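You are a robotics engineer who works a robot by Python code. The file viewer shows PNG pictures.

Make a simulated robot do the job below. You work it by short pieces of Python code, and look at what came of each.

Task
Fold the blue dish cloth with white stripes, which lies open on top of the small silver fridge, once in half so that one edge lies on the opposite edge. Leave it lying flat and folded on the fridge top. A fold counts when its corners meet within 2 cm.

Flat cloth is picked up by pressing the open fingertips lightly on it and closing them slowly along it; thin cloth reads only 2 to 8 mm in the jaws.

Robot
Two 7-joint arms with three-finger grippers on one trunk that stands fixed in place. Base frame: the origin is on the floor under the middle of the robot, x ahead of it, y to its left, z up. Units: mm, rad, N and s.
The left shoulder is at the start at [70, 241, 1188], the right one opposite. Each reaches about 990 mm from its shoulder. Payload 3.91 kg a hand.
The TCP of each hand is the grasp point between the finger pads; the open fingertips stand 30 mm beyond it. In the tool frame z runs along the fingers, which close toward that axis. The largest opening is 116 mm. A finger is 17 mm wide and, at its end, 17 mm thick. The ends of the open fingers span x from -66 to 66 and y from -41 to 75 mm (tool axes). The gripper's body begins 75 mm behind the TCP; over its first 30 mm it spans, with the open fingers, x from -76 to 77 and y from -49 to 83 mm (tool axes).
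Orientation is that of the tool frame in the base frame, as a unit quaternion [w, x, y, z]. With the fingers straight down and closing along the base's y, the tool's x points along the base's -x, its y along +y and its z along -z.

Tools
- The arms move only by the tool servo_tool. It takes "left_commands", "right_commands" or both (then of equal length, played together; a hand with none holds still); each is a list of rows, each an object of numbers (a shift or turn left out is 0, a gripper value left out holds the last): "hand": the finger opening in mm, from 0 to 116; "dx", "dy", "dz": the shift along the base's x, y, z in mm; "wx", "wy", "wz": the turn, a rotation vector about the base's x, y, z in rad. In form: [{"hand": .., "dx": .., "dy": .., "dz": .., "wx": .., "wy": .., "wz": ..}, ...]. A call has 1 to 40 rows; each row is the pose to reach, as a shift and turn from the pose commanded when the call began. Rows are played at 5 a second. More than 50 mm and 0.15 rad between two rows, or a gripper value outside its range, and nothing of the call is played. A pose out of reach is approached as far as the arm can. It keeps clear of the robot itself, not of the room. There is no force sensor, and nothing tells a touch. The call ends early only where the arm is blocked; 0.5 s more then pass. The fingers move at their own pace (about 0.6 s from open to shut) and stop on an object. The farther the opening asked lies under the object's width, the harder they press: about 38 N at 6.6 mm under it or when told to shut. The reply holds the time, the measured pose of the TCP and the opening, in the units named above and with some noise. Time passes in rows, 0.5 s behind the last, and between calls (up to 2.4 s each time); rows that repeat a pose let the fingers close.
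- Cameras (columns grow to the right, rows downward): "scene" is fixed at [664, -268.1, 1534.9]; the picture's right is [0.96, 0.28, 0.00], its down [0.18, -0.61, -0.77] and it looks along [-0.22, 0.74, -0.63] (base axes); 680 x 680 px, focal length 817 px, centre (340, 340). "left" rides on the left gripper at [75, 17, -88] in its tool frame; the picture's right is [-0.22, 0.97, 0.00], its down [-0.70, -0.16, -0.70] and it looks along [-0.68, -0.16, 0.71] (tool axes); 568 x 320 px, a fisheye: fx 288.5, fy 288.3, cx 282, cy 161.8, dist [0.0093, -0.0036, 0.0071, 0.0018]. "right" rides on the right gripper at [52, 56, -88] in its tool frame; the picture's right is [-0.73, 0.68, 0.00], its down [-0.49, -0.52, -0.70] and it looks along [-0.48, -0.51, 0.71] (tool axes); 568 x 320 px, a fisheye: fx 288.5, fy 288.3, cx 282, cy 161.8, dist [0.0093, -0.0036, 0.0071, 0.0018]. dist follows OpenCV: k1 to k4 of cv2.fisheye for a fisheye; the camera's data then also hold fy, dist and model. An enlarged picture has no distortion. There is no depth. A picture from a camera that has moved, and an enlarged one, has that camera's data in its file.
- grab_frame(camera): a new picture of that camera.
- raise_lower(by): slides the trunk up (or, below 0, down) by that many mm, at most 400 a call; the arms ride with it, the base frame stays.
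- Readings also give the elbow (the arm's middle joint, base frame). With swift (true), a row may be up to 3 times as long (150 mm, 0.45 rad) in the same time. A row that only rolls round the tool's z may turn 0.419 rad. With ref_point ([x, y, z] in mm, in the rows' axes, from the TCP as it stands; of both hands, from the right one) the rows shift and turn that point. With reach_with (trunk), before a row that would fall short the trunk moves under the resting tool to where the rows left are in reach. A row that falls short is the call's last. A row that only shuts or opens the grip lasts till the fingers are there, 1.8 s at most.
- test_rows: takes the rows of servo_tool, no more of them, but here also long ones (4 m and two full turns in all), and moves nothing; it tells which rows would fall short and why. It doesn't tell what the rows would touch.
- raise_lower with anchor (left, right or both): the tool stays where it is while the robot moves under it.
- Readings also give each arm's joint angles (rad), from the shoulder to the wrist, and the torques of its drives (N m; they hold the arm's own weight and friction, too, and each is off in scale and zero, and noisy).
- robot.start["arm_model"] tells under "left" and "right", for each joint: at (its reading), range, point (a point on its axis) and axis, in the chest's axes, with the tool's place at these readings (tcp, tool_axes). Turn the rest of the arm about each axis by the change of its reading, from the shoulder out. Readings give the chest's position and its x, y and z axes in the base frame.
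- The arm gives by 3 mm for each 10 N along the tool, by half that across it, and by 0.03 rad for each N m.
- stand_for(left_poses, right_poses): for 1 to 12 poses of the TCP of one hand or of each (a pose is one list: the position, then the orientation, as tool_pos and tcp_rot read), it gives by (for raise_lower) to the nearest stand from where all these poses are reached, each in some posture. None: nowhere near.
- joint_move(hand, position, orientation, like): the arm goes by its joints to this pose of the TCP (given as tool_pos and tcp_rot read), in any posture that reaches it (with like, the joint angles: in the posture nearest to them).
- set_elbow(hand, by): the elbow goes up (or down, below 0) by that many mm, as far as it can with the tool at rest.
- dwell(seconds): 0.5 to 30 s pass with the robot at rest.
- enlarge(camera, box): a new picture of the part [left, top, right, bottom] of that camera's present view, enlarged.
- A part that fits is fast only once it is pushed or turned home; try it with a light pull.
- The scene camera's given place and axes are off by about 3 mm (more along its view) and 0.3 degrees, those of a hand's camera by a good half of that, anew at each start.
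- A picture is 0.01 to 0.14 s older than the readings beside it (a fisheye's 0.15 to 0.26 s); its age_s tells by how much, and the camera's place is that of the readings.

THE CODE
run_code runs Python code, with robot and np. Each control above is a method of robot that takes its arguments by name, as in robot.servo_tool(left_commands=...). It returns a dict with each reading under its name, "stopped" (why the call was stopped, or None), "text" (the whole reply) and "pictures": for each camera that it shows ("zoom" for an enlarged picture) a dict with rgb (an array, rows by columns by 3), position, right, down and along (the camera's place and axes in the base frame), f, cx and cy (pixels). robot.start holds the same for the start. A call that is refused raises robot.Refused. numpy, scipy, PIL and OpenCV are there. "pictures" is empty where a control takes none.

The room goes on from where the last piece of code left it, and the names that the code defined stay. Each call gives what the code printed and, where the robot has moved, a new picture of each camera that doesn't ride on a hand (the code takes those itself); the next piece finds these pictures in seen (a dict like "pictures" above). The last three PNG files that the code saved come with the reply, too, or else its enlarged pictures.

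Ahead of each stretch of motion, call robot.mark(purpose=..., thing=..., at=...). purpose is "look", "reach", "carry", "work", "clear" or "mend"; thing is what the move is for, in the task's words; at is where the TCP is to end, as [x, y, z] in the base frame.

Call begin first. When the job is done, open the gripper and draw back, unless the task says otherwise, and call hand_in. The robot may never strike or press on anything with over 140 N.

Request:
begin()

```text
The code runs in /workdir/runs/start0.
time_s: 0.0
left_tool_pos: [403.5, 585.7, 1099.4]
left_tcp_rot: [0.0, 0.001, 1.0, -0.001]
left_finger_gap: 116.0
left_joint angles: [2.793, 0.096, -0.881, 1.897, 0.564, -1.124, -0.712]
left_joint torques: [13.8, -12.16, -2.33, -9.55, -0.02, -0.09, 0.03]
left_elbow: [212.5, 299.0, 1525.8]
right_tool_pos: [430.1, 67.5, 1101.1]
right_tcp_rot: [-0.001, 0.0, 1.0, 0.0]
right_finger_gap: 115.9
right_joint angles: [2.155, 0.297, 1.374, 1.92, 1.597, 1.658, -2.124]
right_joint torques: [19.22, 3.46, 12.3, -6.31, -0.03, -0.22, 0.23]
right_elbow: [375.6, -319.9, 1383.4]
trunk travel left (down, up): [-725.0, 115.0]
chest position: [3.8, 2.1, 1188.5]
chest axes: [[1.0, 0.0002, -0.0034], [-0.0002, 1.0, -0.0014], [0.0034, 0.0014, 1.0]]
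at 0 s; pictures: scene
```

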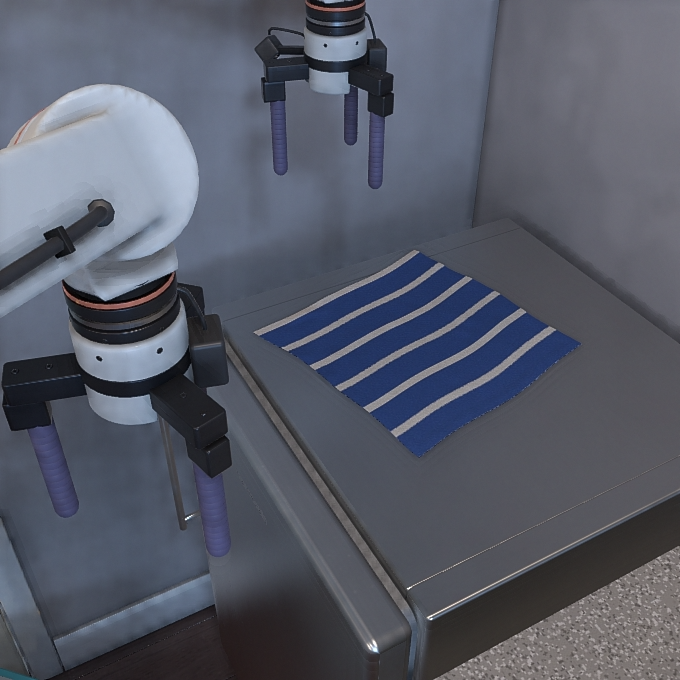

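```python
import json
from PIL import Image
print(robot.start.keys())
for k,v in robot.start.items():
    if k not in('pictures',): print(k, v)
P={}
for c in ['scene','left','right']:
    r=robot.grab_frame(camera=c)
    P[c]=r['pictures'][c]
    print(c,{k:v for k,v in P[c].items() if k!='rgb'})
    Image.fromarray(P[c]['rgb']).resize((P[c]['rgb'].shape[1]*2,P[c]['rgb'].shape[0]*2),Image.LANCZOS).save(f'{c}0.png')
```

```text
dict_keys(['stopped', 'text', 'time_s', 'left_tool_pos', 'left_tcp_rot', 'left_finger_gap', 'left_joint angles', 'left_joint torques', 'left_elbow', 'right_tool_pos', 'right_tcp_rot', 'right_finger_gap', 'right_joint angles', 'right_joint torques', 'right_elbow', 'trunk travel left (down, up)', 'chest position', 'chest axes', 'pictures', 'arm_model'])
stopped None
text time_s: 0.0
left_tool_pos: [403.5, 585.7, 1099.4]
left_tcp_rot: [0.0, 0.001, 1.0, -0.001]
left_finger_gap: 116.0
left_joint angles: [2.793, 0.096, -0.881, 1.897, 0.564, -1.124, -0.712]
left_joint torques: [13.8, -12.16, -2.33, -9.55, -0.02, -0.09, 0.03]
left_elbow: [212.5, 299.0, 1525.8]
right_tool_pos: [430.1, 67.5, 1101.1]
right_tcp_rot: [-0.001, 0.0, 1.0, 0.0]
right_finger_gap: 115.9
right_joint angles: [2.155, 0.297, 1.374, 1.92, 1.597, 1.658, -2.124]
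right_joint torques: [19.22, 3.46, 12.3, -6.31, -0.03, -0.22, 0.23]
right_elbow: [375.6, -319.9, 1383.4]
trunk travel left (down, up): [-725.0, 115.0]
chest position: [3.8, 2.1, 1188.5]
chest axes: [[1.0, 0.0002, -0.0034], [-0.0002, 1.0, -0.0014], [0.0034, 0.0014, 1.0]]
time_s 0.0
left_tool_pos [403.5, 585.7, 1099.4]
left_tcp_rot [0.0, 0.001, 1.0, -0.001]
left_finger_gap 116.0
left_joint angles [2.793, 0.096, -0.881, 1.897, 0.564, -1.124, -0.712]
left_joint torques [13.8, -12.16, -2.33, -9.55, -0.02, -0.09, 0.03]
left_elbow [212.5, 299.0, 1525.8]
right_tool_pos [430.1, 67.5, 1101.1]
right_tcp_rot [-0.001, 0.0, 1.0, 0.0]
right_finger_gap 115.9
right_joint angles [2.155, 0.297, 1.374, 1.92, 1.597, 1.658, -2.124]
right_joint torques [19.22, 3.46, 12.3, -6.31, -0.03, -0.22, 0.23]
right_elbow [375.6, -319.9, 1383.4]
trunk travel left (down, up) [-725.0, 115.0]
chest position [3.8, 2.1, 1188.5]
chest axes [[1.0, 0.0002, -0.0034], [-0.0002, 1.0, -0.0014], [0.0034, 0.0014, 1.0]]
arm_model {'left': {'at': [2.79183, 0.09512, -0.88157, 1.89787, 0.56374, -1.12452, -0.71175], 'range': [[-1.15192, 2.96706], [-0.40143, 2.56563], [-2.56563, 2.56563], [0.03491, 2.51327], [-2.86234, 2.86234], [-2.86234, 2.86234], [-3.00197, 3.00197]], 'point': [[66.0, 163.4, 0.8], [66.0, 239.3, 0.9], [103.5, 249.7, 104.9], [209.7, 299.0, 338.3], [280.3, 397.0, 293.1], [395.4, 582.0, 142.1], [395.8, 582.1, 87.1]], 'axis': [[0.0, -1.0, -0.0014], [-0.9406, -0.0005, 0.3395], [-0.338, -0.0937, -0.9365], [-0.7464, 0.6327, 0.2061], [-0.4342, -0.6978, 0.5697], [0.5625, -0.6568, 0.5022], [-0.0061, -0.0022, 1.0]], 'slides': [False, False, False, False, False, False, False], 'tcp': [396.8, 582.5, -82.9], 'tool_axes': [[-1.0, 0.0, -0.0061], [0.0, 1.0, 0.0022], [0.0061, 0.0022, -1.0]]}, 'right': {'at': [2.15548, 0.29688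, 1.37427, 1.91916, 1.59698, 1.65736, -2.12459], 'range': [[-1.15192, 2.96706], [-0.40143, 2.56563], [-2.56563, 2.56563], [0.03491, 2.51327], [-2.86234, 2.86234], [-2.86234, 2.86234], [-3.00197, 3.00197]], 'point': [[66.0, -166.8, 0.4], [66.0, -242.7, 0.3], [154.3, -275.3, 59.1], [371.8, -320.7, 196.4], [406.8, -196.8, 189.8], [421.3, 63.4, 141.3], [421.5, 63.5, 86.3]], 'axis': [[0.0, -1.0, -0.0014], [0.5548, 0.0012, -0.832], [0.7956, -0.2934, 0.5301], [-0.4965, 0.1855, 0.848], [0.0547, 0.9816, -0.1828], [-0.7338, 0.4568, -0.5029], [0.0051, 0.0023, -1.0]], 'slides': [False, False, False, False, False, False, False], 'tcp': [422.4, 63.9, -83.7], 'tool_axes': [[-1.0, 0.0003, -0.0051], [0.0003, 1.0, 0.0023], [0.0051, 0.0023, -1.0]]}}
scene {'position': array([ 664. , -268.1, 1534.9]), 'right': array([0.9589, 0.2838, 0.    ]), 'down': array([ 0.18  , -0.6083, -0.773 ]), 'along': array([-0.2193,  0.7412, -0.6344]), 'f': 816.9, 'cx': 340.0, 'cy': 340.0, 'age_s': 0.045}
left {'position': array([ 331. ,  602.5, 1188.4]), 'right': array([ 0.2248,  0.9744, -0.0021]), 'down': array([ 0.6972, -0.1593,  0.699 ]), 'along': array([ 0.6807, -0.1586, -0.7152]), 'f': 288.5, 'cx': 282.0, 'cy': 161.8, 'fy': 288.3, 'dist': array([ 0.0093, -0.0036,  0.0071,  0.0018]), 'model': 'fisheye', 'age_s': 0.182}
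right {'position': array([ 378.6,  122.4, 1187.9]), 'right': array([ 7.326e-01,  6.806e-01, -1.000e-04]), 'down': array([ 0.4865, -0.5236,  0.6995]), 'along': array([ 0.476 , -0.5125, -0.7147]), 'f': 288.5, 'cx': 282.0, 'cy': 161.8, 'fy': 288.3, 'dist': array([ 0.0093, -0.0036,  0.0071,  0.0018]), 'model': 'fisheye', 'age_s': 0.206}
at 0 s; pictures: scene0.png, left0.png, right0.png
```

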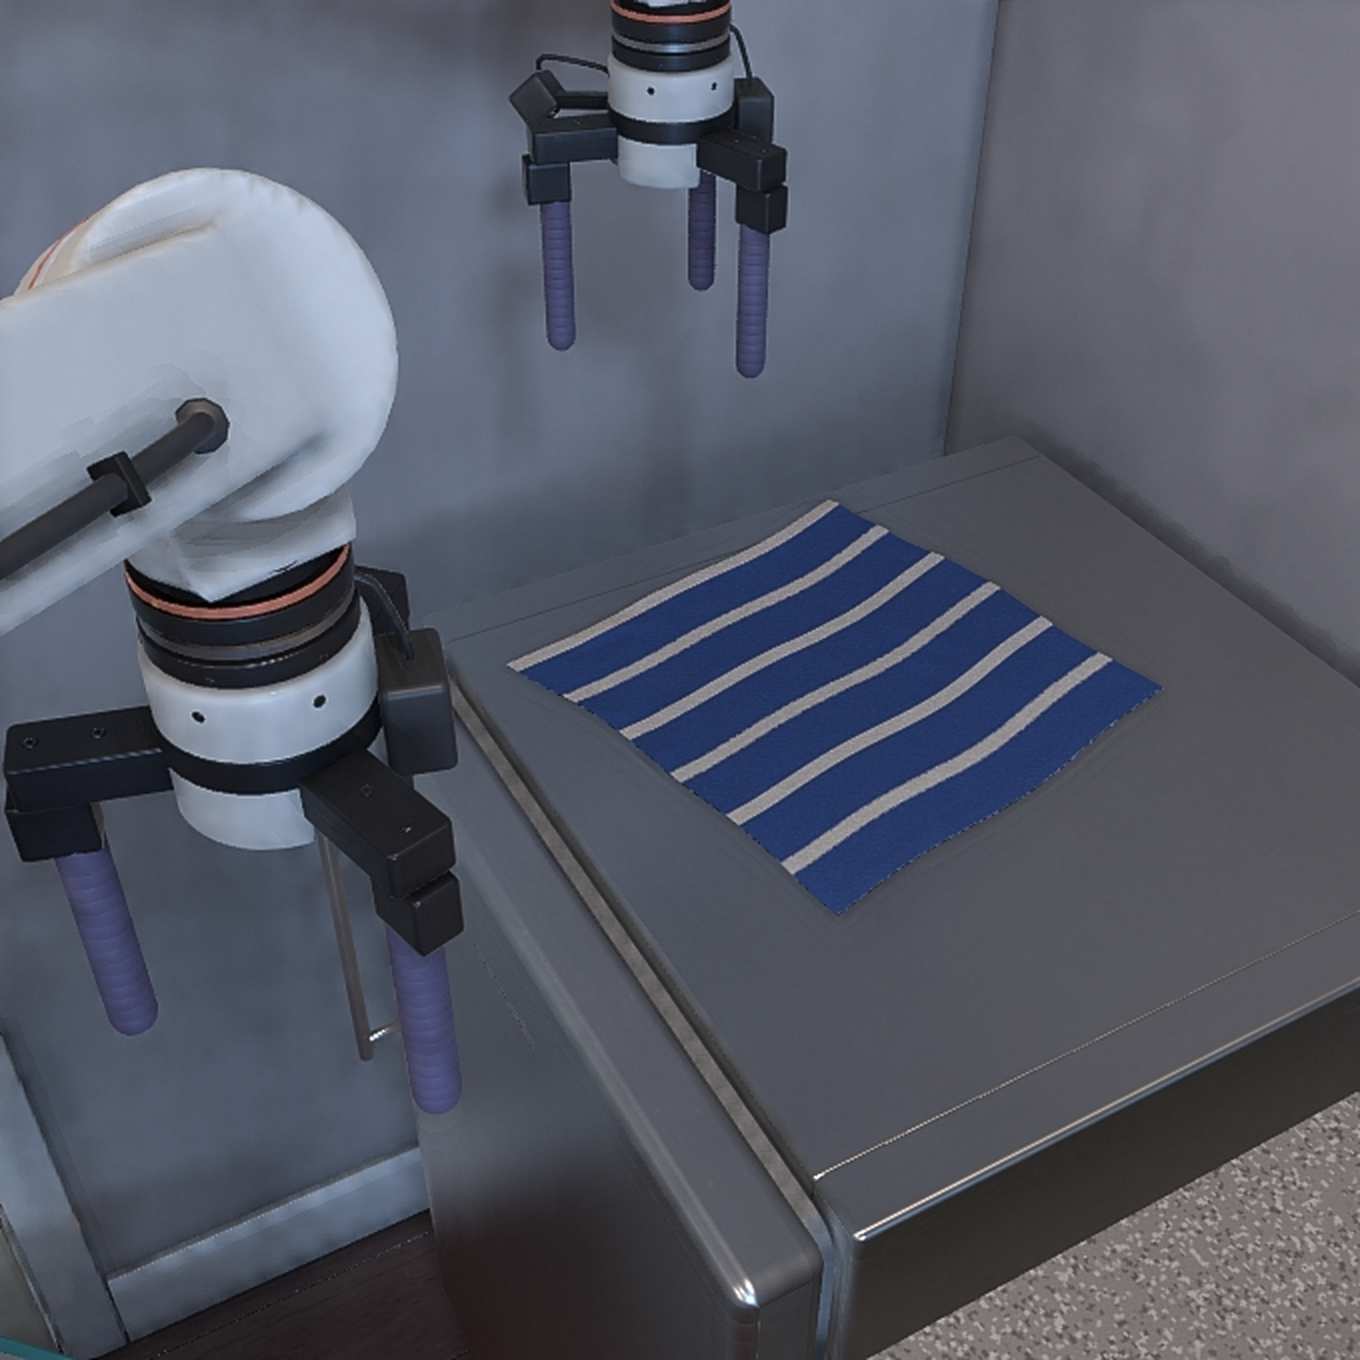

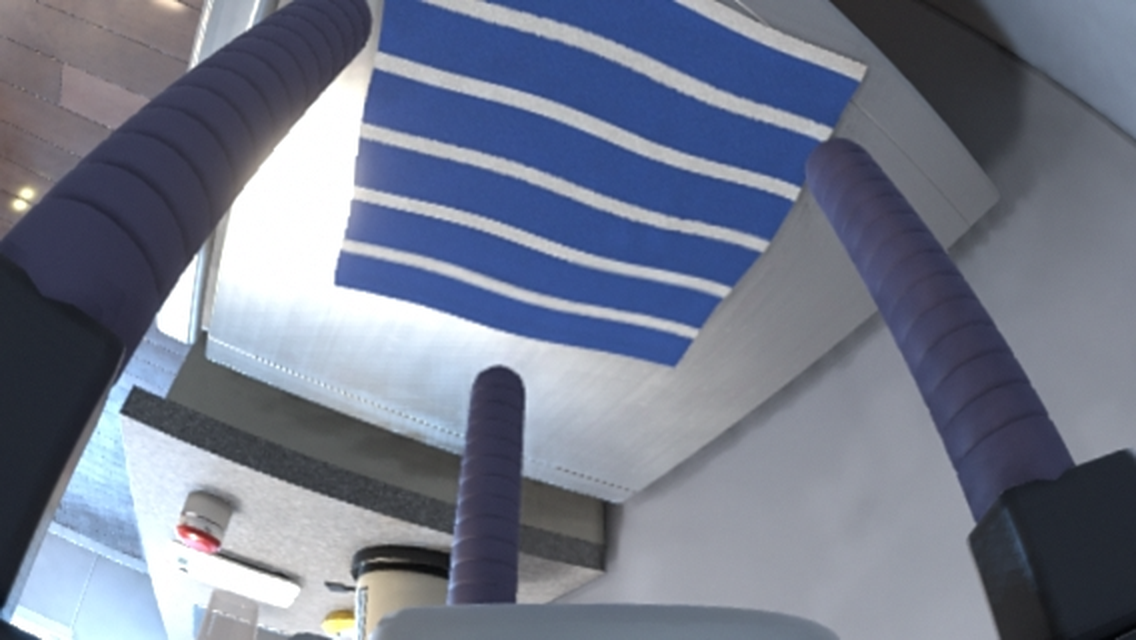

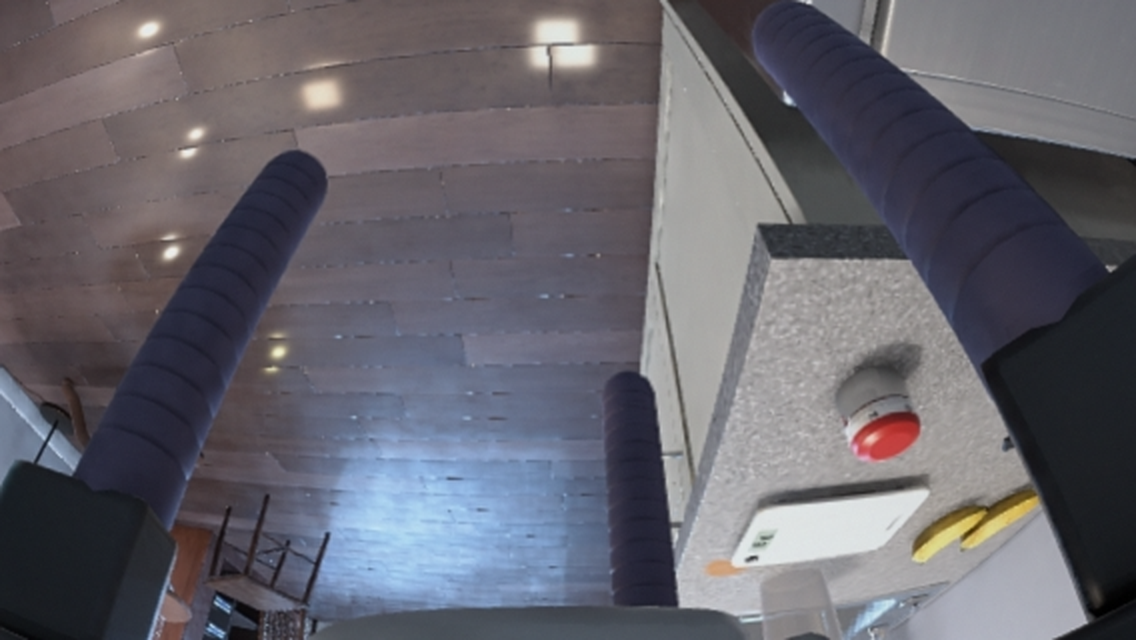

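```python
import cv2
def ray(p,u,v):
    if p.get('model')=='fisheye':
        K=np.array([[p['f'],0,p['cx']],[0,p['fy'],p['cy']],[0,0,1.]])
        xy=cv2.fisheye.undistortPoints(np.array([[[u,v]]],float),K,np.array(p['dist'],float))[0,0]
    else:
        xy=((u-p['cx'])/p['f'],(v-p['cy'])/p.get('fy',p['f']))
    d=xy[0]*np.array(p['right'])+xy[1]*np.array(p['down'])+np.array(p['along'])
    return np.array(p['position'],float),d/np.linalg.norm(d)
def tri(*rs):
    A=np.zeros((3,3));b=np.zeros(3)
    for o,d in rs:
        M=np.eye(3)-np.outer(d,d);A+=M;b+=M@o
    X=np.linalg.solve(A,b)
    return X,[round(float(np.linalg.norm(np.cross(X-o,d))),1) for o,d in rs]
def onz(p,u,v,z):
    o,d=ray(p,u,v);return o+d*(z-o[2])/d[2]
def proj(p,X):
    q=np.array(X,float)-p['position'];c=np.array([q@p['right'],q@p['down'],q@p['along']])
    if p.get('model')=='fisheye':
        r=np.hypot(c[0],c[1]);th=np.arctan2(r,c[2]);k=p['dist']
        td=th*(1+k[0]*th**2+k[1]*th**4+k[2]*th**6+k[3]*th**8)
        return np.array([p['cx']+p['f']*td*c[0]/r,p['cy']+p['fy']*td*c[1]/r])
    return np.array([p['cx']+p['f']*c[0]/c[2],p['cy']+p.get('fy',p['f'])*c[1]/c[2]])
S=P['scene'];L=P['left']
for n,s,l in [('B',(836,502),(866,66)),('C',(1162,688),(675,365)),('D',(839,914),(335,285)),('fr',(1015,435),(998,195))]:
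    print(n,tri(ray(S,s[0]/2,s[1]/2),ray(L,l[0]/2,l[1]/2)))
r=robot.enlarge(camera='scene',box=[240,190,600,550]);Z=r['pictures']['zoom'];print({k:v for k,v in Z.items() if k!='rgb'},Z['rgb'].shape)
Image.fromarray(Z['rgb']).resize((1360,1360),Image.LANCZOS).save('z.png')
r=robot.enlarge(camera='left',box=[140,0,460,200]);ZL=r['pictures']['zoom'];print({k:v for k,v in ZL.items() if k!='rgb'},ZL['rgb'].shape)
Image.fromarray(ZL['rgb']).resize((ZL['rgb'].shape[1]*2,ZL['rgb'].shape[0]*2),Image.LANCZOS).save('zl.png')
```

```text
B (array([476.96766862, 773.24869878, 845.06226409]), [4.0, 4.0])
C (array([731.89179902, 613.90506603, 847.5232915 ]), [2.5, 2.5])
D (array([570.54950333, 356.94811921, 850.40002491]), [1.7, 1.7])
fr (array([596.63005998, 910.57391756, 845.20687085]), [3.4, 3.4])
{'position': array([ 664. , -268.1, 1534.9]), 'right': array([0.9589, 0.2838, 0.    ]), 'down': array([ 0.18  , -0.6083, -0.773 ]), 'along': array([-0.2193,  0.7412, -0.6344]), 'f': 1543.0, 'cx': 188.9, 'cy': 283.3, 'age_s': 0.045} (680, 680, 3)
{'position': array([ 331. ,  602.5, 1188.4]), 'right': array([ 0.2248,  0.9744, -0.0021]), 'down': array([ 0.6972, -0.1593,  0.699 ]), 'along': array([ 0.6807, -0.1586, -0.7152]), 'f': 402.7, 'cx': 243.4, 'cy': 400.6, 'age_s': 0.182} (568, 568, 3)
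at 0 s; pictures: z.png, zl.png
```

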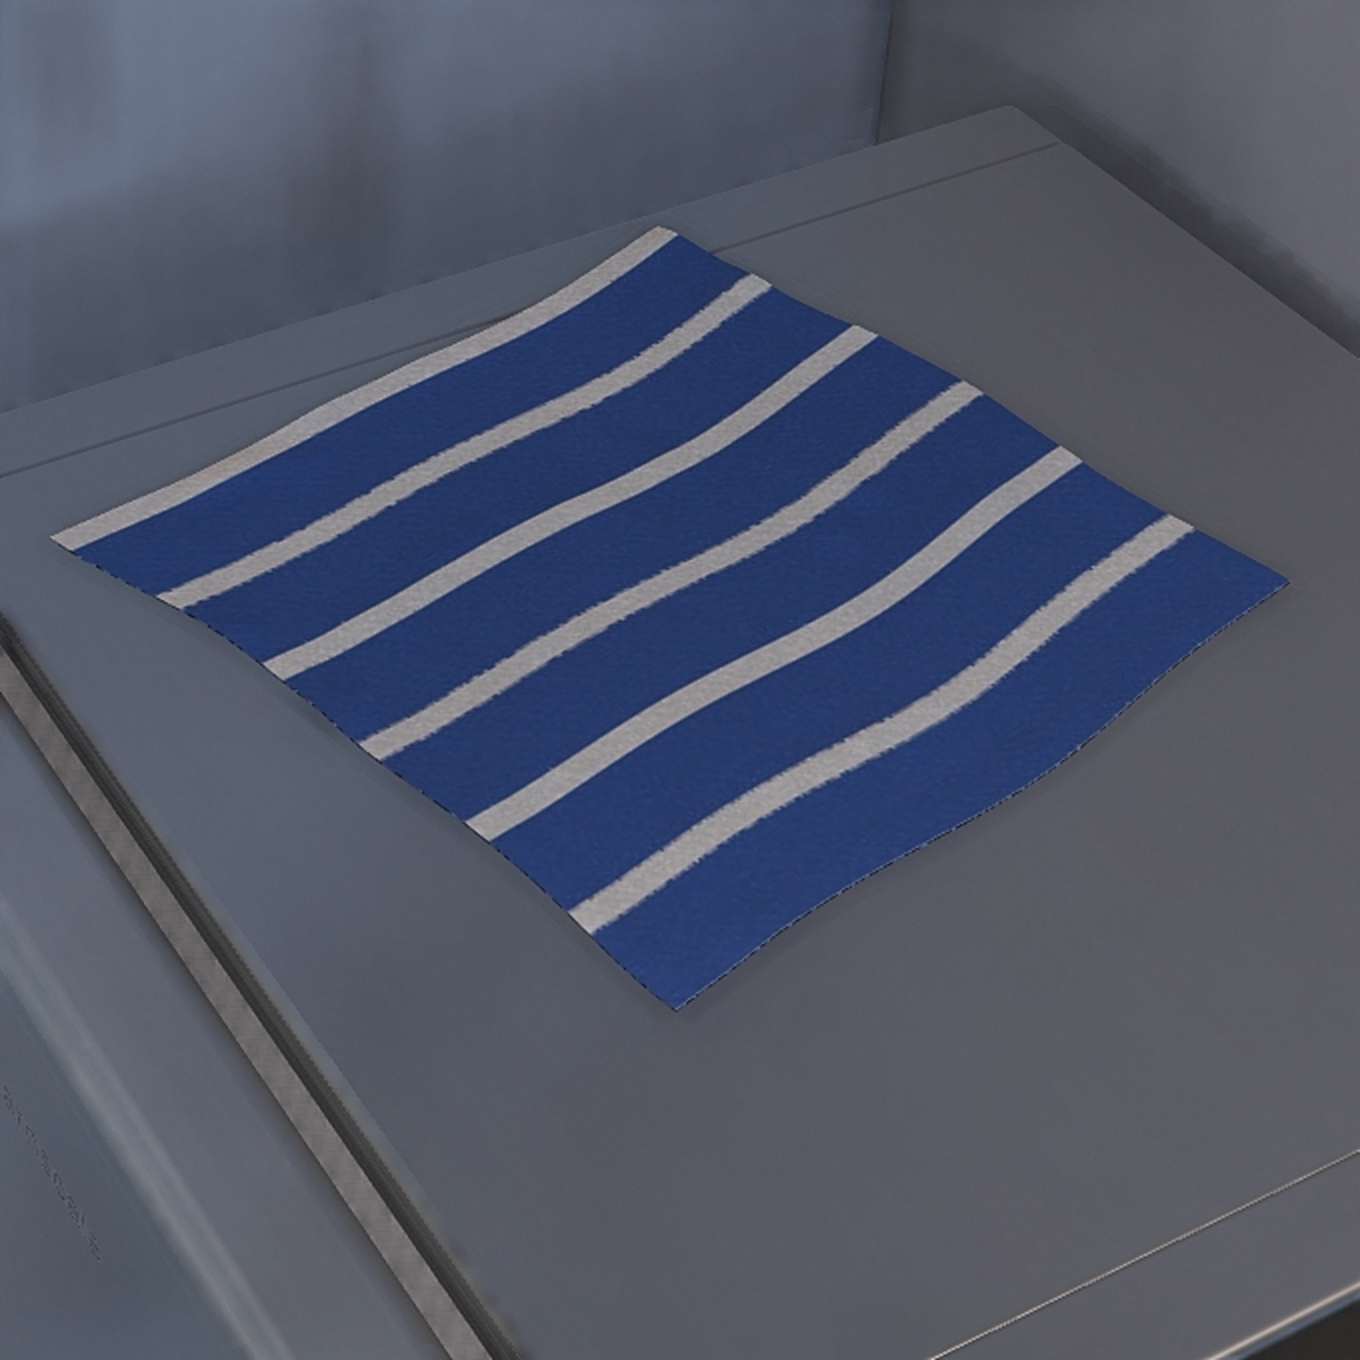

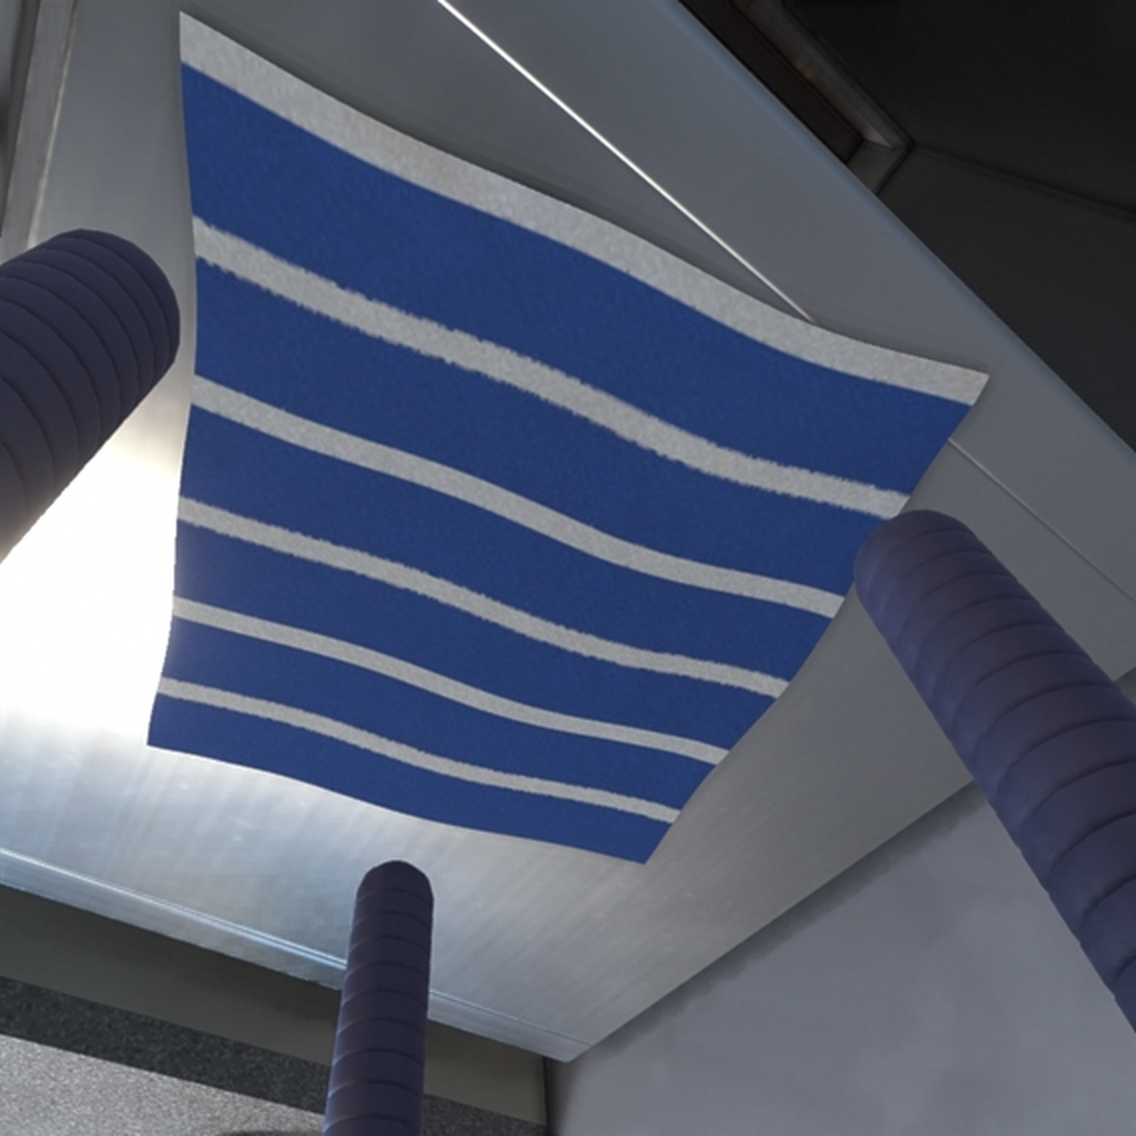

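```python
pairs={'A':((50,538),(180,11)),'B':((660,226),(990,375)),'C':((1289,581),(645,863)),'D':((677,1010),(148,744)),
'A1':((75,552),(182,62)),'B1':((680,234),(975,405)),
's2a':((157,598),(193,216)),'s3a':((263,663),(195,373)),'s3b':((285,680),(191,404)),'s4a':((360,743),(180,495)),'s5a':((467,822),(174,595)),'s6a':((568,912),(161,676)),'s6b':((592,934),(158,694)),
't2a':((752,274),(910,494)),'t3a':((857,325),(846,596)),'t3b':((879,335),(834,618)),'t4a':((963,380),(790,682)),'t5a':((1062,446),(730,751)),'t6a':((1172,514),(684,811)),'t6b':((1195,529),(675,824))}
T={}
for n,(s,l) in pairs.items():
    X,e=tri(ray(Z,s[0]/2-.25,s[1]/2-.25),ray(ZL,l[0]/2-.25,l[1]/2-.25));T[n]=X
    print(n,X.round(1),e)
for a,b in ['AB','BC','CD','DA','AC','BD']:
    d=T[b]-T[a];print(a,b,np.linalg.norm(d).round(1),np.degrees(np.arctan2(d[1],d[0])).round(1))
for n,uv in {'frontright':(425,618),'backleft':(508,218),'frontleft':(221,324),'door':(372,651),'back':(680,342),'right':(680,482)}.items(): print(n,onz(S,*uv,846).round())
```

```text
A [310.7 512.9 851.4] [1.3, 1.3]
B [473.6 770.3 849.9] [2.1, 2.1]
C [732.2 613.7 848.8] [1.8, 1.8]
D [570.  356.3 850.4] [1.9, 1.9]
A1 [321.4 508.2 851.2] [1.7, 1.7]
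B1 [483.1 765.9 850.9] [1.6, 1.6]
s2a [357.6 492.9 850.8] [1.5, 1.5]
s3a [403.3 470.4 851.1] [1.6, 1.6]
s3b [413.2 463.7 851.5] [1.7, 1.7]
s4a [446.  441.5 851. ] [1.8, 1.8]
s5a [489.2 415.5 851. ] [1.8, 1.8]
s6a [529.6 386.3 850.9] [1.5, 1.5]
s6b [539.2 379.2 851.2] [1.3, 1.3]
t2a [516.1 746.2 850.3] [2.1, 2.1]
t3a [561.6 723.7 849.6] [2.3, 2.3]
t3b [571.3 718.3 850.9] [1.8, 1.8]
t4a [606.3 699.3 849.8] [1.9, 1.9]
t5a [647.1 668.3 849.9] [1.9, 1.9]
t6a [689.8 640.6 848.9] [1.6, 1.6]
t6b [698.7 634.3 849.4] [1.1, 1.1]
A B 304.6 57.7
B C 302.3 -31.2
C D 304.2 -122.2
D A 303.0 148.9
A C 433.4 13.4
B D 425.1 -76.9
frontright [619. 165. 846.]
backleft [599. 914. 846.]
frontleft [261. 524. 846.]
door [580. 118. 846.]
back [859. 661. 846.]
right [853. 407. 846.]
at 0 s; pictures: none, as the robot has not moved
```

```python
for uv in [(130,1345),(428,1210)]: print('skirt bottom',onz(S,uv[0]/2,uv[1]/2,0).round())
# room corner (vertical line): intersect in plan
o1,d1=ray(S,474,200);o2,d2=ray(S,499,2);print(d1[:2]/np.linalg.norm(d1[:2]),d2[:2]/np.linalg.norm(d2[:2]))
for uv in [(915,145),(1130,215)]:
    o3,d3=ray(ZL,uv[0]/2,uv[1]/2)
    t=np.linalg.solve(np.c_[d1[:2],-d3[:2]],(o3-o1)[:2]);print('corner',(o3+t[1]*d3).round())
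for uv in [(0,412),(500,260),(1010,105),(1359,357),(0,612),(520,1359)]: print('fridge',onz(Z,uv[0]/2,uv[1]/2,848).round())
for uv in [(680,0),(1135,450),(975,785),(570,1060),(0,880)]: print('fridge L',onz(ZL,uv[0]/2,uv[1]/2,848).round())
r=robot.enlarge(camera='left',box=[380,0,568,160]);ZL2=r['pictures']['zoom']
Image.fromarray(ZL2['rgb']).resize((ZL2['rgb'].shape[1]*2,ZL2['rgb'].shape[0]*2),Image.LANCZOS).save('zl2.png')
r=robot.enlarge(camera='scene',box=[370,390,480,500]);Z2=r['pictures']['zoom']
Image.fromarray(Z2['rgb']).save('z2.png')
r=robot.enlarge(camera='scene',box=[240,20,420,200]);Z3=r['pictures']['zoom']
Image.fromarray(Z3['rgb']).save('z3.png')
```

```text
skirt bottom [-94. 376.   0.]
skirt bottom [129. 599.   0.]
[-0.10353812  0.99462549] [-0.10168859  0.99481628]
corner [ 530. 1021.   88.]
corner [ 530. 1018.  497.]
fridge [265. 582. 848.]
fridge [419. 733. 848.]
fridge [598. 911. 848.]
fridge [751. 762. 848.]
fridge [309. 474. 848.]
fridge [558. 225. 848.]
fridge L [341. 659. 848.]
fridge L [517. 834. 848.]
fridge L [705. 805. 848.]
fridge L [975. 527. 848.]
fridge L [654. 200. 848.]
at 0 s; pictures: zl2.png, z2.png, z3.png
```

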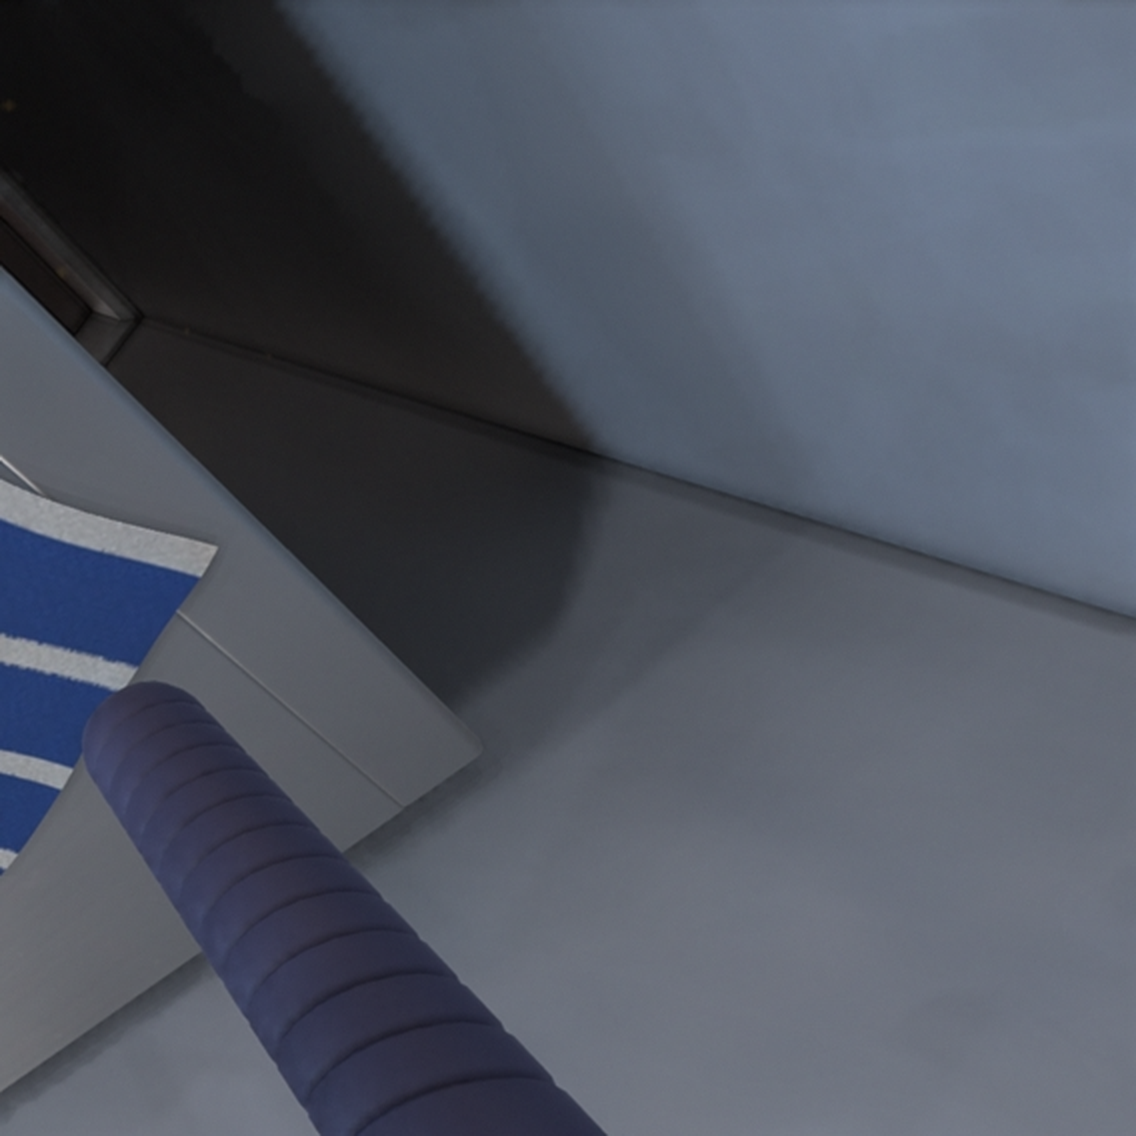

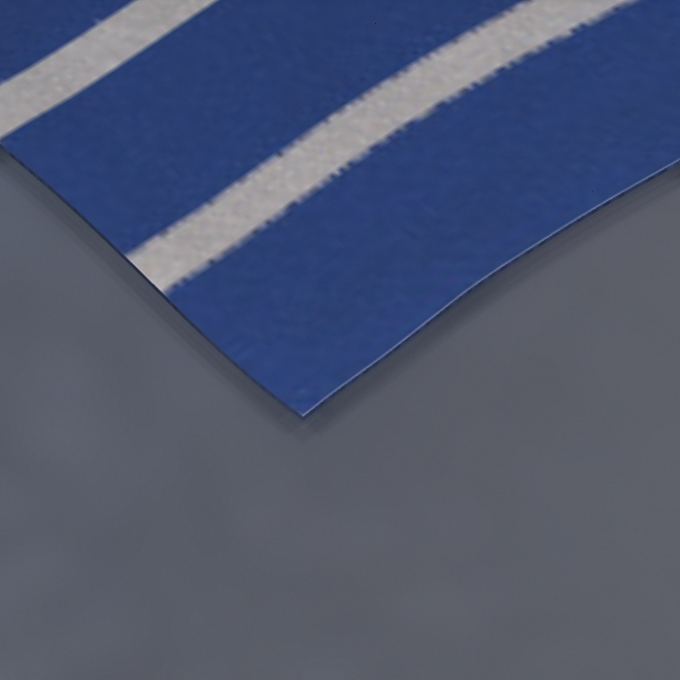

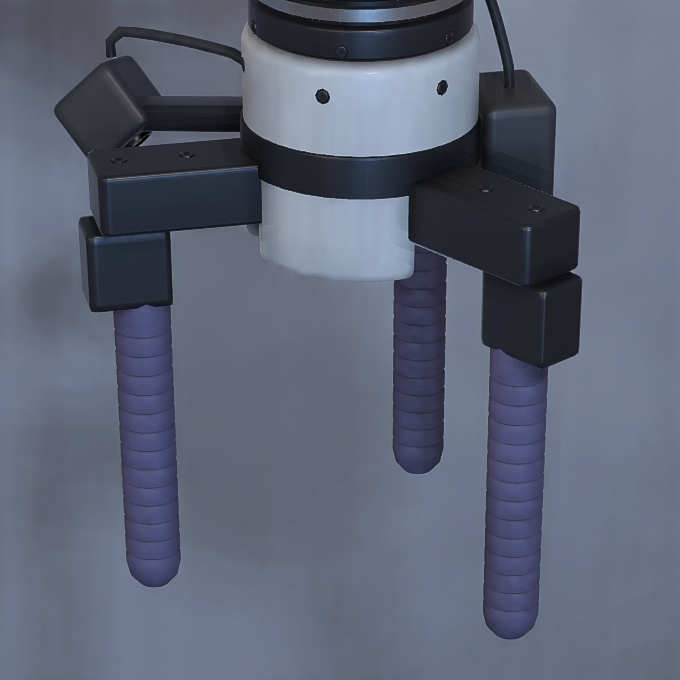

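```python
import time
from scipy.spatial.transform import Rotation as R
from scipy.optimize import least_squares
def projN(p,X):
    q=X-p['position'];c=np.stack([q@p['right'],q@p['down'],q@p['along']],-1)
    if p.get('model')=='fisheye':
        r=np.hypot(c[...,0],c[...,1])+1e-9;th=np.arctan2(r,c[...,2]);k=p['dist']
        td=th*(1+k[0]*th**2+k[1]*th**4+k[2]*th**6+k[3]*th**8)
        return p['cx']+p['f']*td*c[...,0]/r,p['cy']+p['fy']*td*c[...,1]/r
    return p['cx']+p['f']*c[...,0]/c[...,2],p['cy']+p.get('fy',p['f'])*c[...,1]/c[...,2]
E=np.array([np.cos(np.radians(57.8)),np.sin(np.radians(57.8)),0]);SS=np.array([E[1],-E[0],0]);UP=np.array([0,0,1.])
O=np.array([310.7,512.9,0])
def W(s,e,z): return O+s*SS+e*E+z*UP
def SE(X): return np.array([(X-O)@SS,(X-O)@E,X[2]])
def rect(p,z=850.5,s0=-50,s1=350,e0=-50,e1=350,k=2.5):
    s,e=np.meshgrid(np.arange(s0,s1,1/k),np.arange(e1,e0,-1/k))
    X=O+s[...,None]*SS+e[...,None]*E+z*UP
    u,v=projN(p,X)
    return cv2.remap(p['rgb'],u.astype('f4'),v.astype('f4'),cv2.INTER_CUBIC)
a=rect(Z,k=2);b=rect(ZL,k=2)
Image.fromarray(np.hstack([a,b])).save('rect.png')
for n in 'ABCD':print(n,SE(T[n]).round(1))
AM=robot.start['arm_model'];CH=np.array(robot.start['chest position']);CA=np.array(robot.start['chest axes']).T
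def fk(h,q,dz=0,ch=None):
    m=AM[h];Rm=np.eye(3);t=np.zeros(3);pts=[]
    for i in range(7):
        p=np.array(m['point'][i]);ax=np.array(m['axis'][i]);ax=ax/np.linalg.norm(ax)
        pts.append(Rm@p+t)
        Ri=R.from_rotvec(ax*(q[i]-m['at'][i])).as_matrix()
        t=t+Rm@(p-Ri@p);Rm=Rm@Ri
    c=(CH if ch is None else np.array(ch))+[0,0,dz]
    return CA@(Rm@np.array(m['tcp'])+t)+c, CA@Rm@np.array(m['tool_axes']).T,[CA@p+c for p in pts]
for h in('left','right'):
    p,Rm,pts=fk(h,AM[h]['at']);print(p.round(1),Rm.round(3),pts[3].round())
```

```text
A [-1.000e-01  0.000e+00  8.514e+02]
B [7.000e-01 3.046e+02 8.499e+02]
C [302.9 309.9 848.8]
D [302.9   5.7 850.4]
[ 400.2  584.6 1103.4] [[-1.    -0.     0.003]
 [-0.     1.     0.001]
 [-0.003  0.001 -1.   ]] [ 215.  302. 1526.]
[ 425.9   66.  1103.3] [[-1.     0.     0.002]
 [ 0.     1.     0.001]
 [-0.002  0.001 -1.   ]] [ 376. -318. 1384.]
at 0 s; pictures: rect.png
```

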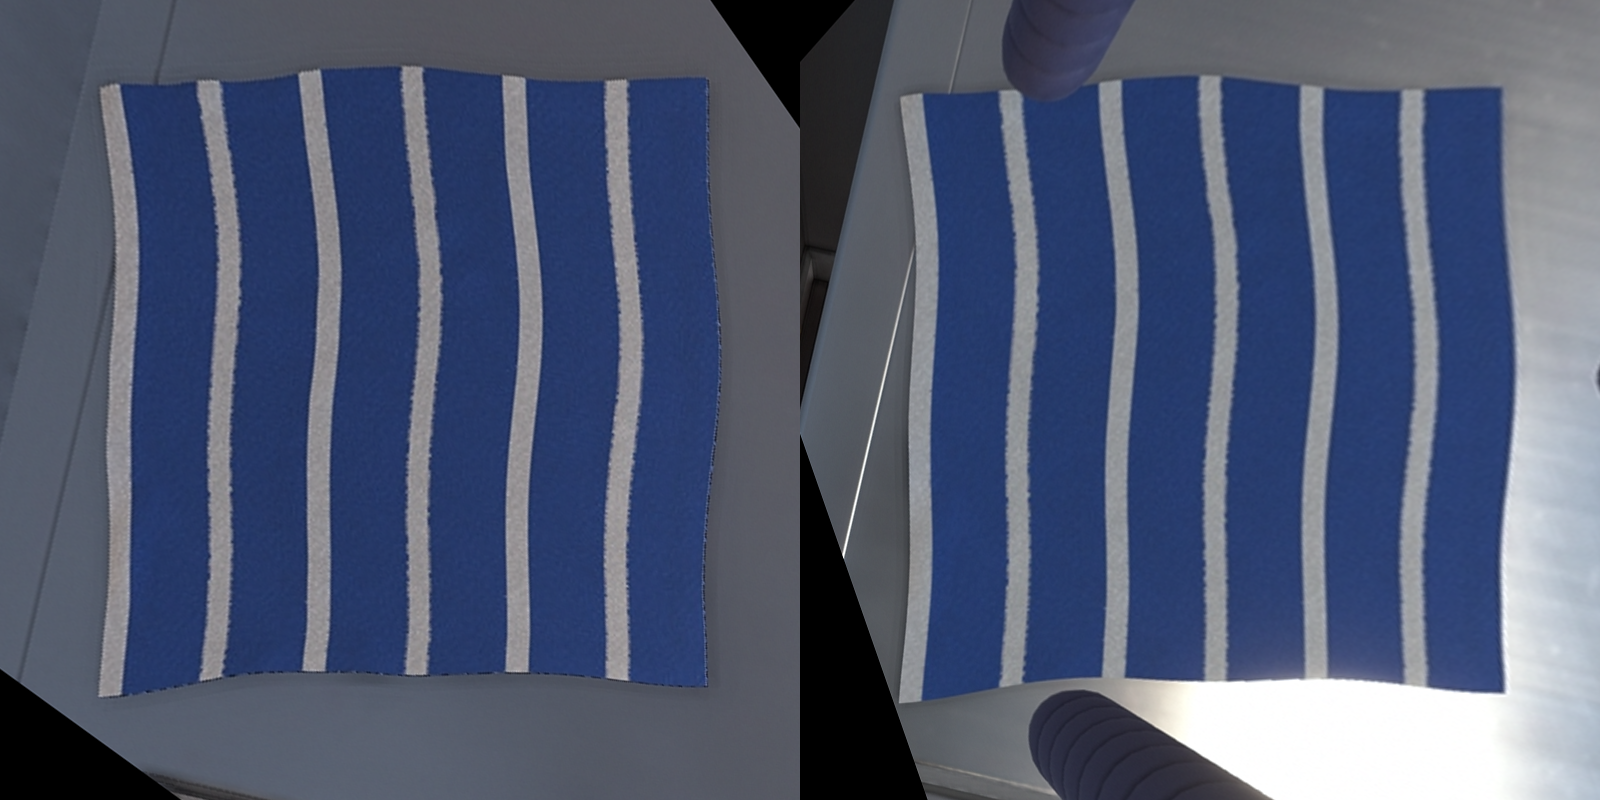

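```python
def ori(phi,tilt,roll=0):
    # tool points toward azimuth phi, tilt from straight down; roll 0: finger pair low. roll>0: about tool z
    ph,t=np.radians([phi,tilt]);u=np.array([np.cos(ph),np.sin(ph),0])
    z=np.sin(t)*u-np.cos(t)*UP;y=np.cos(t)*u+np.sin(t)*UP;x=np.cross(y,z)
    return np.c_[x,y,z]@R.from_rotvec([0,0,np.radians(roll)]).as_matrix()
def quat(M):
    q=R.from_matrix(M).as_quat();return [float(q[3]),float(q[0]),float(q[1]),float(q[2])]
def mat(q): return R.from_quat([q[1],q[2],q[3],q[0]]).as_matrix()
def pose(tip,M): return [float(v) for v in tip-30*M[:,2]]+quat(M)
print(robot.stand_for(right_poses=[pose(W(277,32,851),ori(103,30))]))
print(robot.stand_for(left_poses=[pose(W(277,284,851),ori(193,0))]))
```

```text
{'stopped': None, 'text': 'by: None', 'by': None, 'pictures': {}}
{'stopped': None, 'text': 'by: None', 'by': None, 'pictures': {}}
at 0 s; pictures: scene
```

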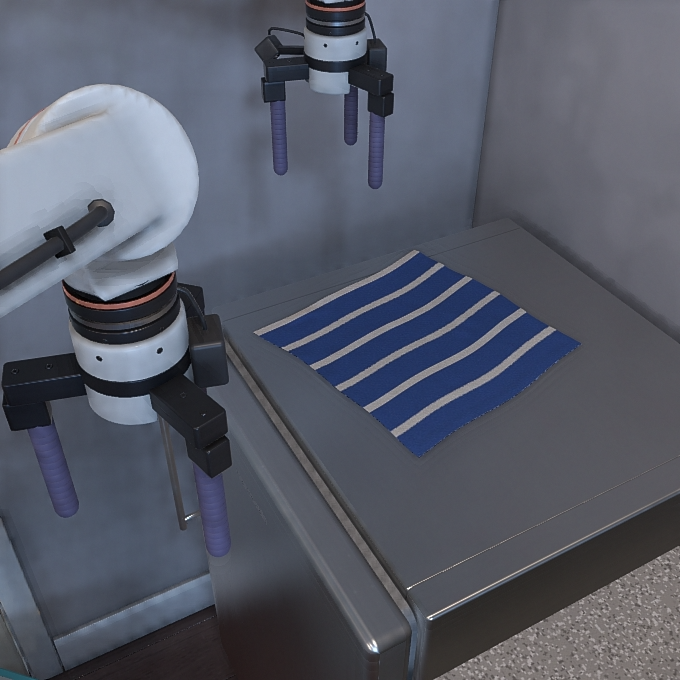

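```python
def ik(h,p,M,q0=None,dz=0,margin=0.03,w=1e-3):
    rg=np.array(AM[h]['range']);q0=np.array(AM[h]['at'] if q0 is None else q0)
    lo,hi=rg[:,0]+margin,rg[:,1]-margin
    def f(q):
        a,B,_=fk(h,q,dz);return np.r_[a-p,200*R.from_matrix(B@M.T).as_rotvec(),w*(q-q0)*100]
    s=least_squares(f,np.clip(q0,lo+1e-3,hi-1e-3),bounds=(lo,hi),max_nfev=80)
    return s.x,np.linalg.norm(s.fun[:6])
tip=W(277,284,851);print(tip)
for dz in (0,-80):
  for roll in (0,120,240):
    M=ori(193,0,roll);q,e=ik('left',tip-30*M[:,2],M,dz=dz);print(dz,roll,q.round(2),round(e,1),fk('left',q,dz)[2][3].round())
def sf(h,tip,M): return robot.stand_for(**{h+'_poses':[pose(tip,M)]})['by']
for t in (0,5,10,15,20,30):print(t,sf('left',tip,ori(30,t)))
for ph in (60,80,103):
  print(ph,[(t,sf('right',W(277,32,851),ori(ph,t))) for t in (20,30,40,50,60)])
for ph in (60,80,100):
  print('A',ph,[(t,sf('right',W(26,26,856),ori(ph,t))) for t in (40,50,60,70,80)])
```

```text
[696.43236942 605.61213071 851.        ]
0 0 [ 1.8   0.31 -0.63  0.76  0.99 -1.35  1.44] 0.0 [ 413.  373. 1243.]
0 120 [ 1.84  0.37 -0.47  0.76  0.77 -1.31 -0.6 ] 0.0 [ 404.  390. 1252.]
0 240 [ 1.86  0.71  0.36  0.76 -0.22 -1.35 -2.33] 0.0 [ 354.  474. 1243.]
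-80 0 [ 1.92  0.27 -0.73  0.8   1.06 -1.48  1.47] 0.0 [ 408.  361. 1206.]
-80 120 [ 1.98  0.35 -0.51  0.8   0.76 -1.42 -0.55] 0.0 [ 394.  385. 1220.]
-80 240 [ 2.05  0.62  0.1   0.81  0.02 -1.42 -2.36] 0.0 [ 353.  455. 1219.]
0 None
5 0.0
10 0.0
15 0.0
20 -100.0
30 0.0
60 [(20, None), (30, -100.0), (40, -100.0), (50, -100.0), (60, -100.0)]
80 [(20, None), (30, -100.0), (40, -100.0), (50, -100.0), (60, -200.0)]
103 [(20, None), (30, None), (40, -100.0), (50, -100.0), (60, -200.0)]
A 60 [(40, None), (50, None), (60, None), (70, None), (80, None)]
A 80 [(40, None), (50, None), (60, -100.0), (70, -100.0), (80, -100.0)]
A 100 [(40, None), (50, None), (60, -200.0), (70, -200.0), (80, -200.0)]
at 0 s; pictures: scene
```

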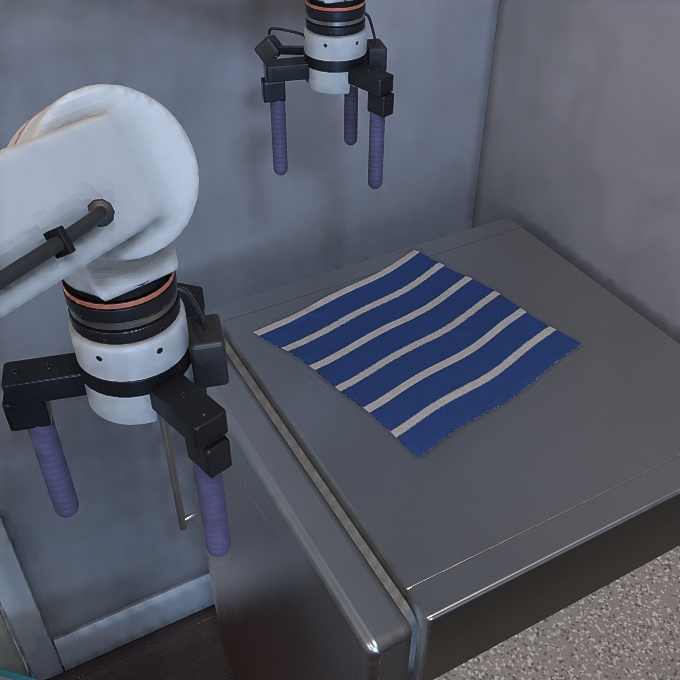

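```python
from scipy.ndimage import map_coordinates,gaussian_filter1d,gaussian_filter
def zoom(cam,box): return robot.enlarge(camera=cam,box=[int(round(b)) for b in box])['pictures']['zoom']
tiles=[]
for x0 in (245,330,415,480):
    for y0 in (240,300,355):
        tiles.append(zoom('scene',[x0,y0,x0+113,y0+113]))
k=5
acc=0;wt=0
for t in tiles:
    im=rect(t,s0=-15,s1=325,e0=-15,e1=325,k=k).astype('f4')
    m=rect({**t,'rgb':np.pad(np.ones((672,672),'f4'),4)},s0=-15,s1=325,e0=-15,e1=325,k=k)
    acc=acc+im*m[...,None];wt=wt+m
HR=acc/np.maximum(wt,1e-3)[...,None]
g=HR[...,0];g=(g-g.mean())
Image.fromarray(np.clip((HR-15)*1.7,0,255).astype('u1')).save('hr.png')
```

```text
at 0 s; pictures: hr.png
```

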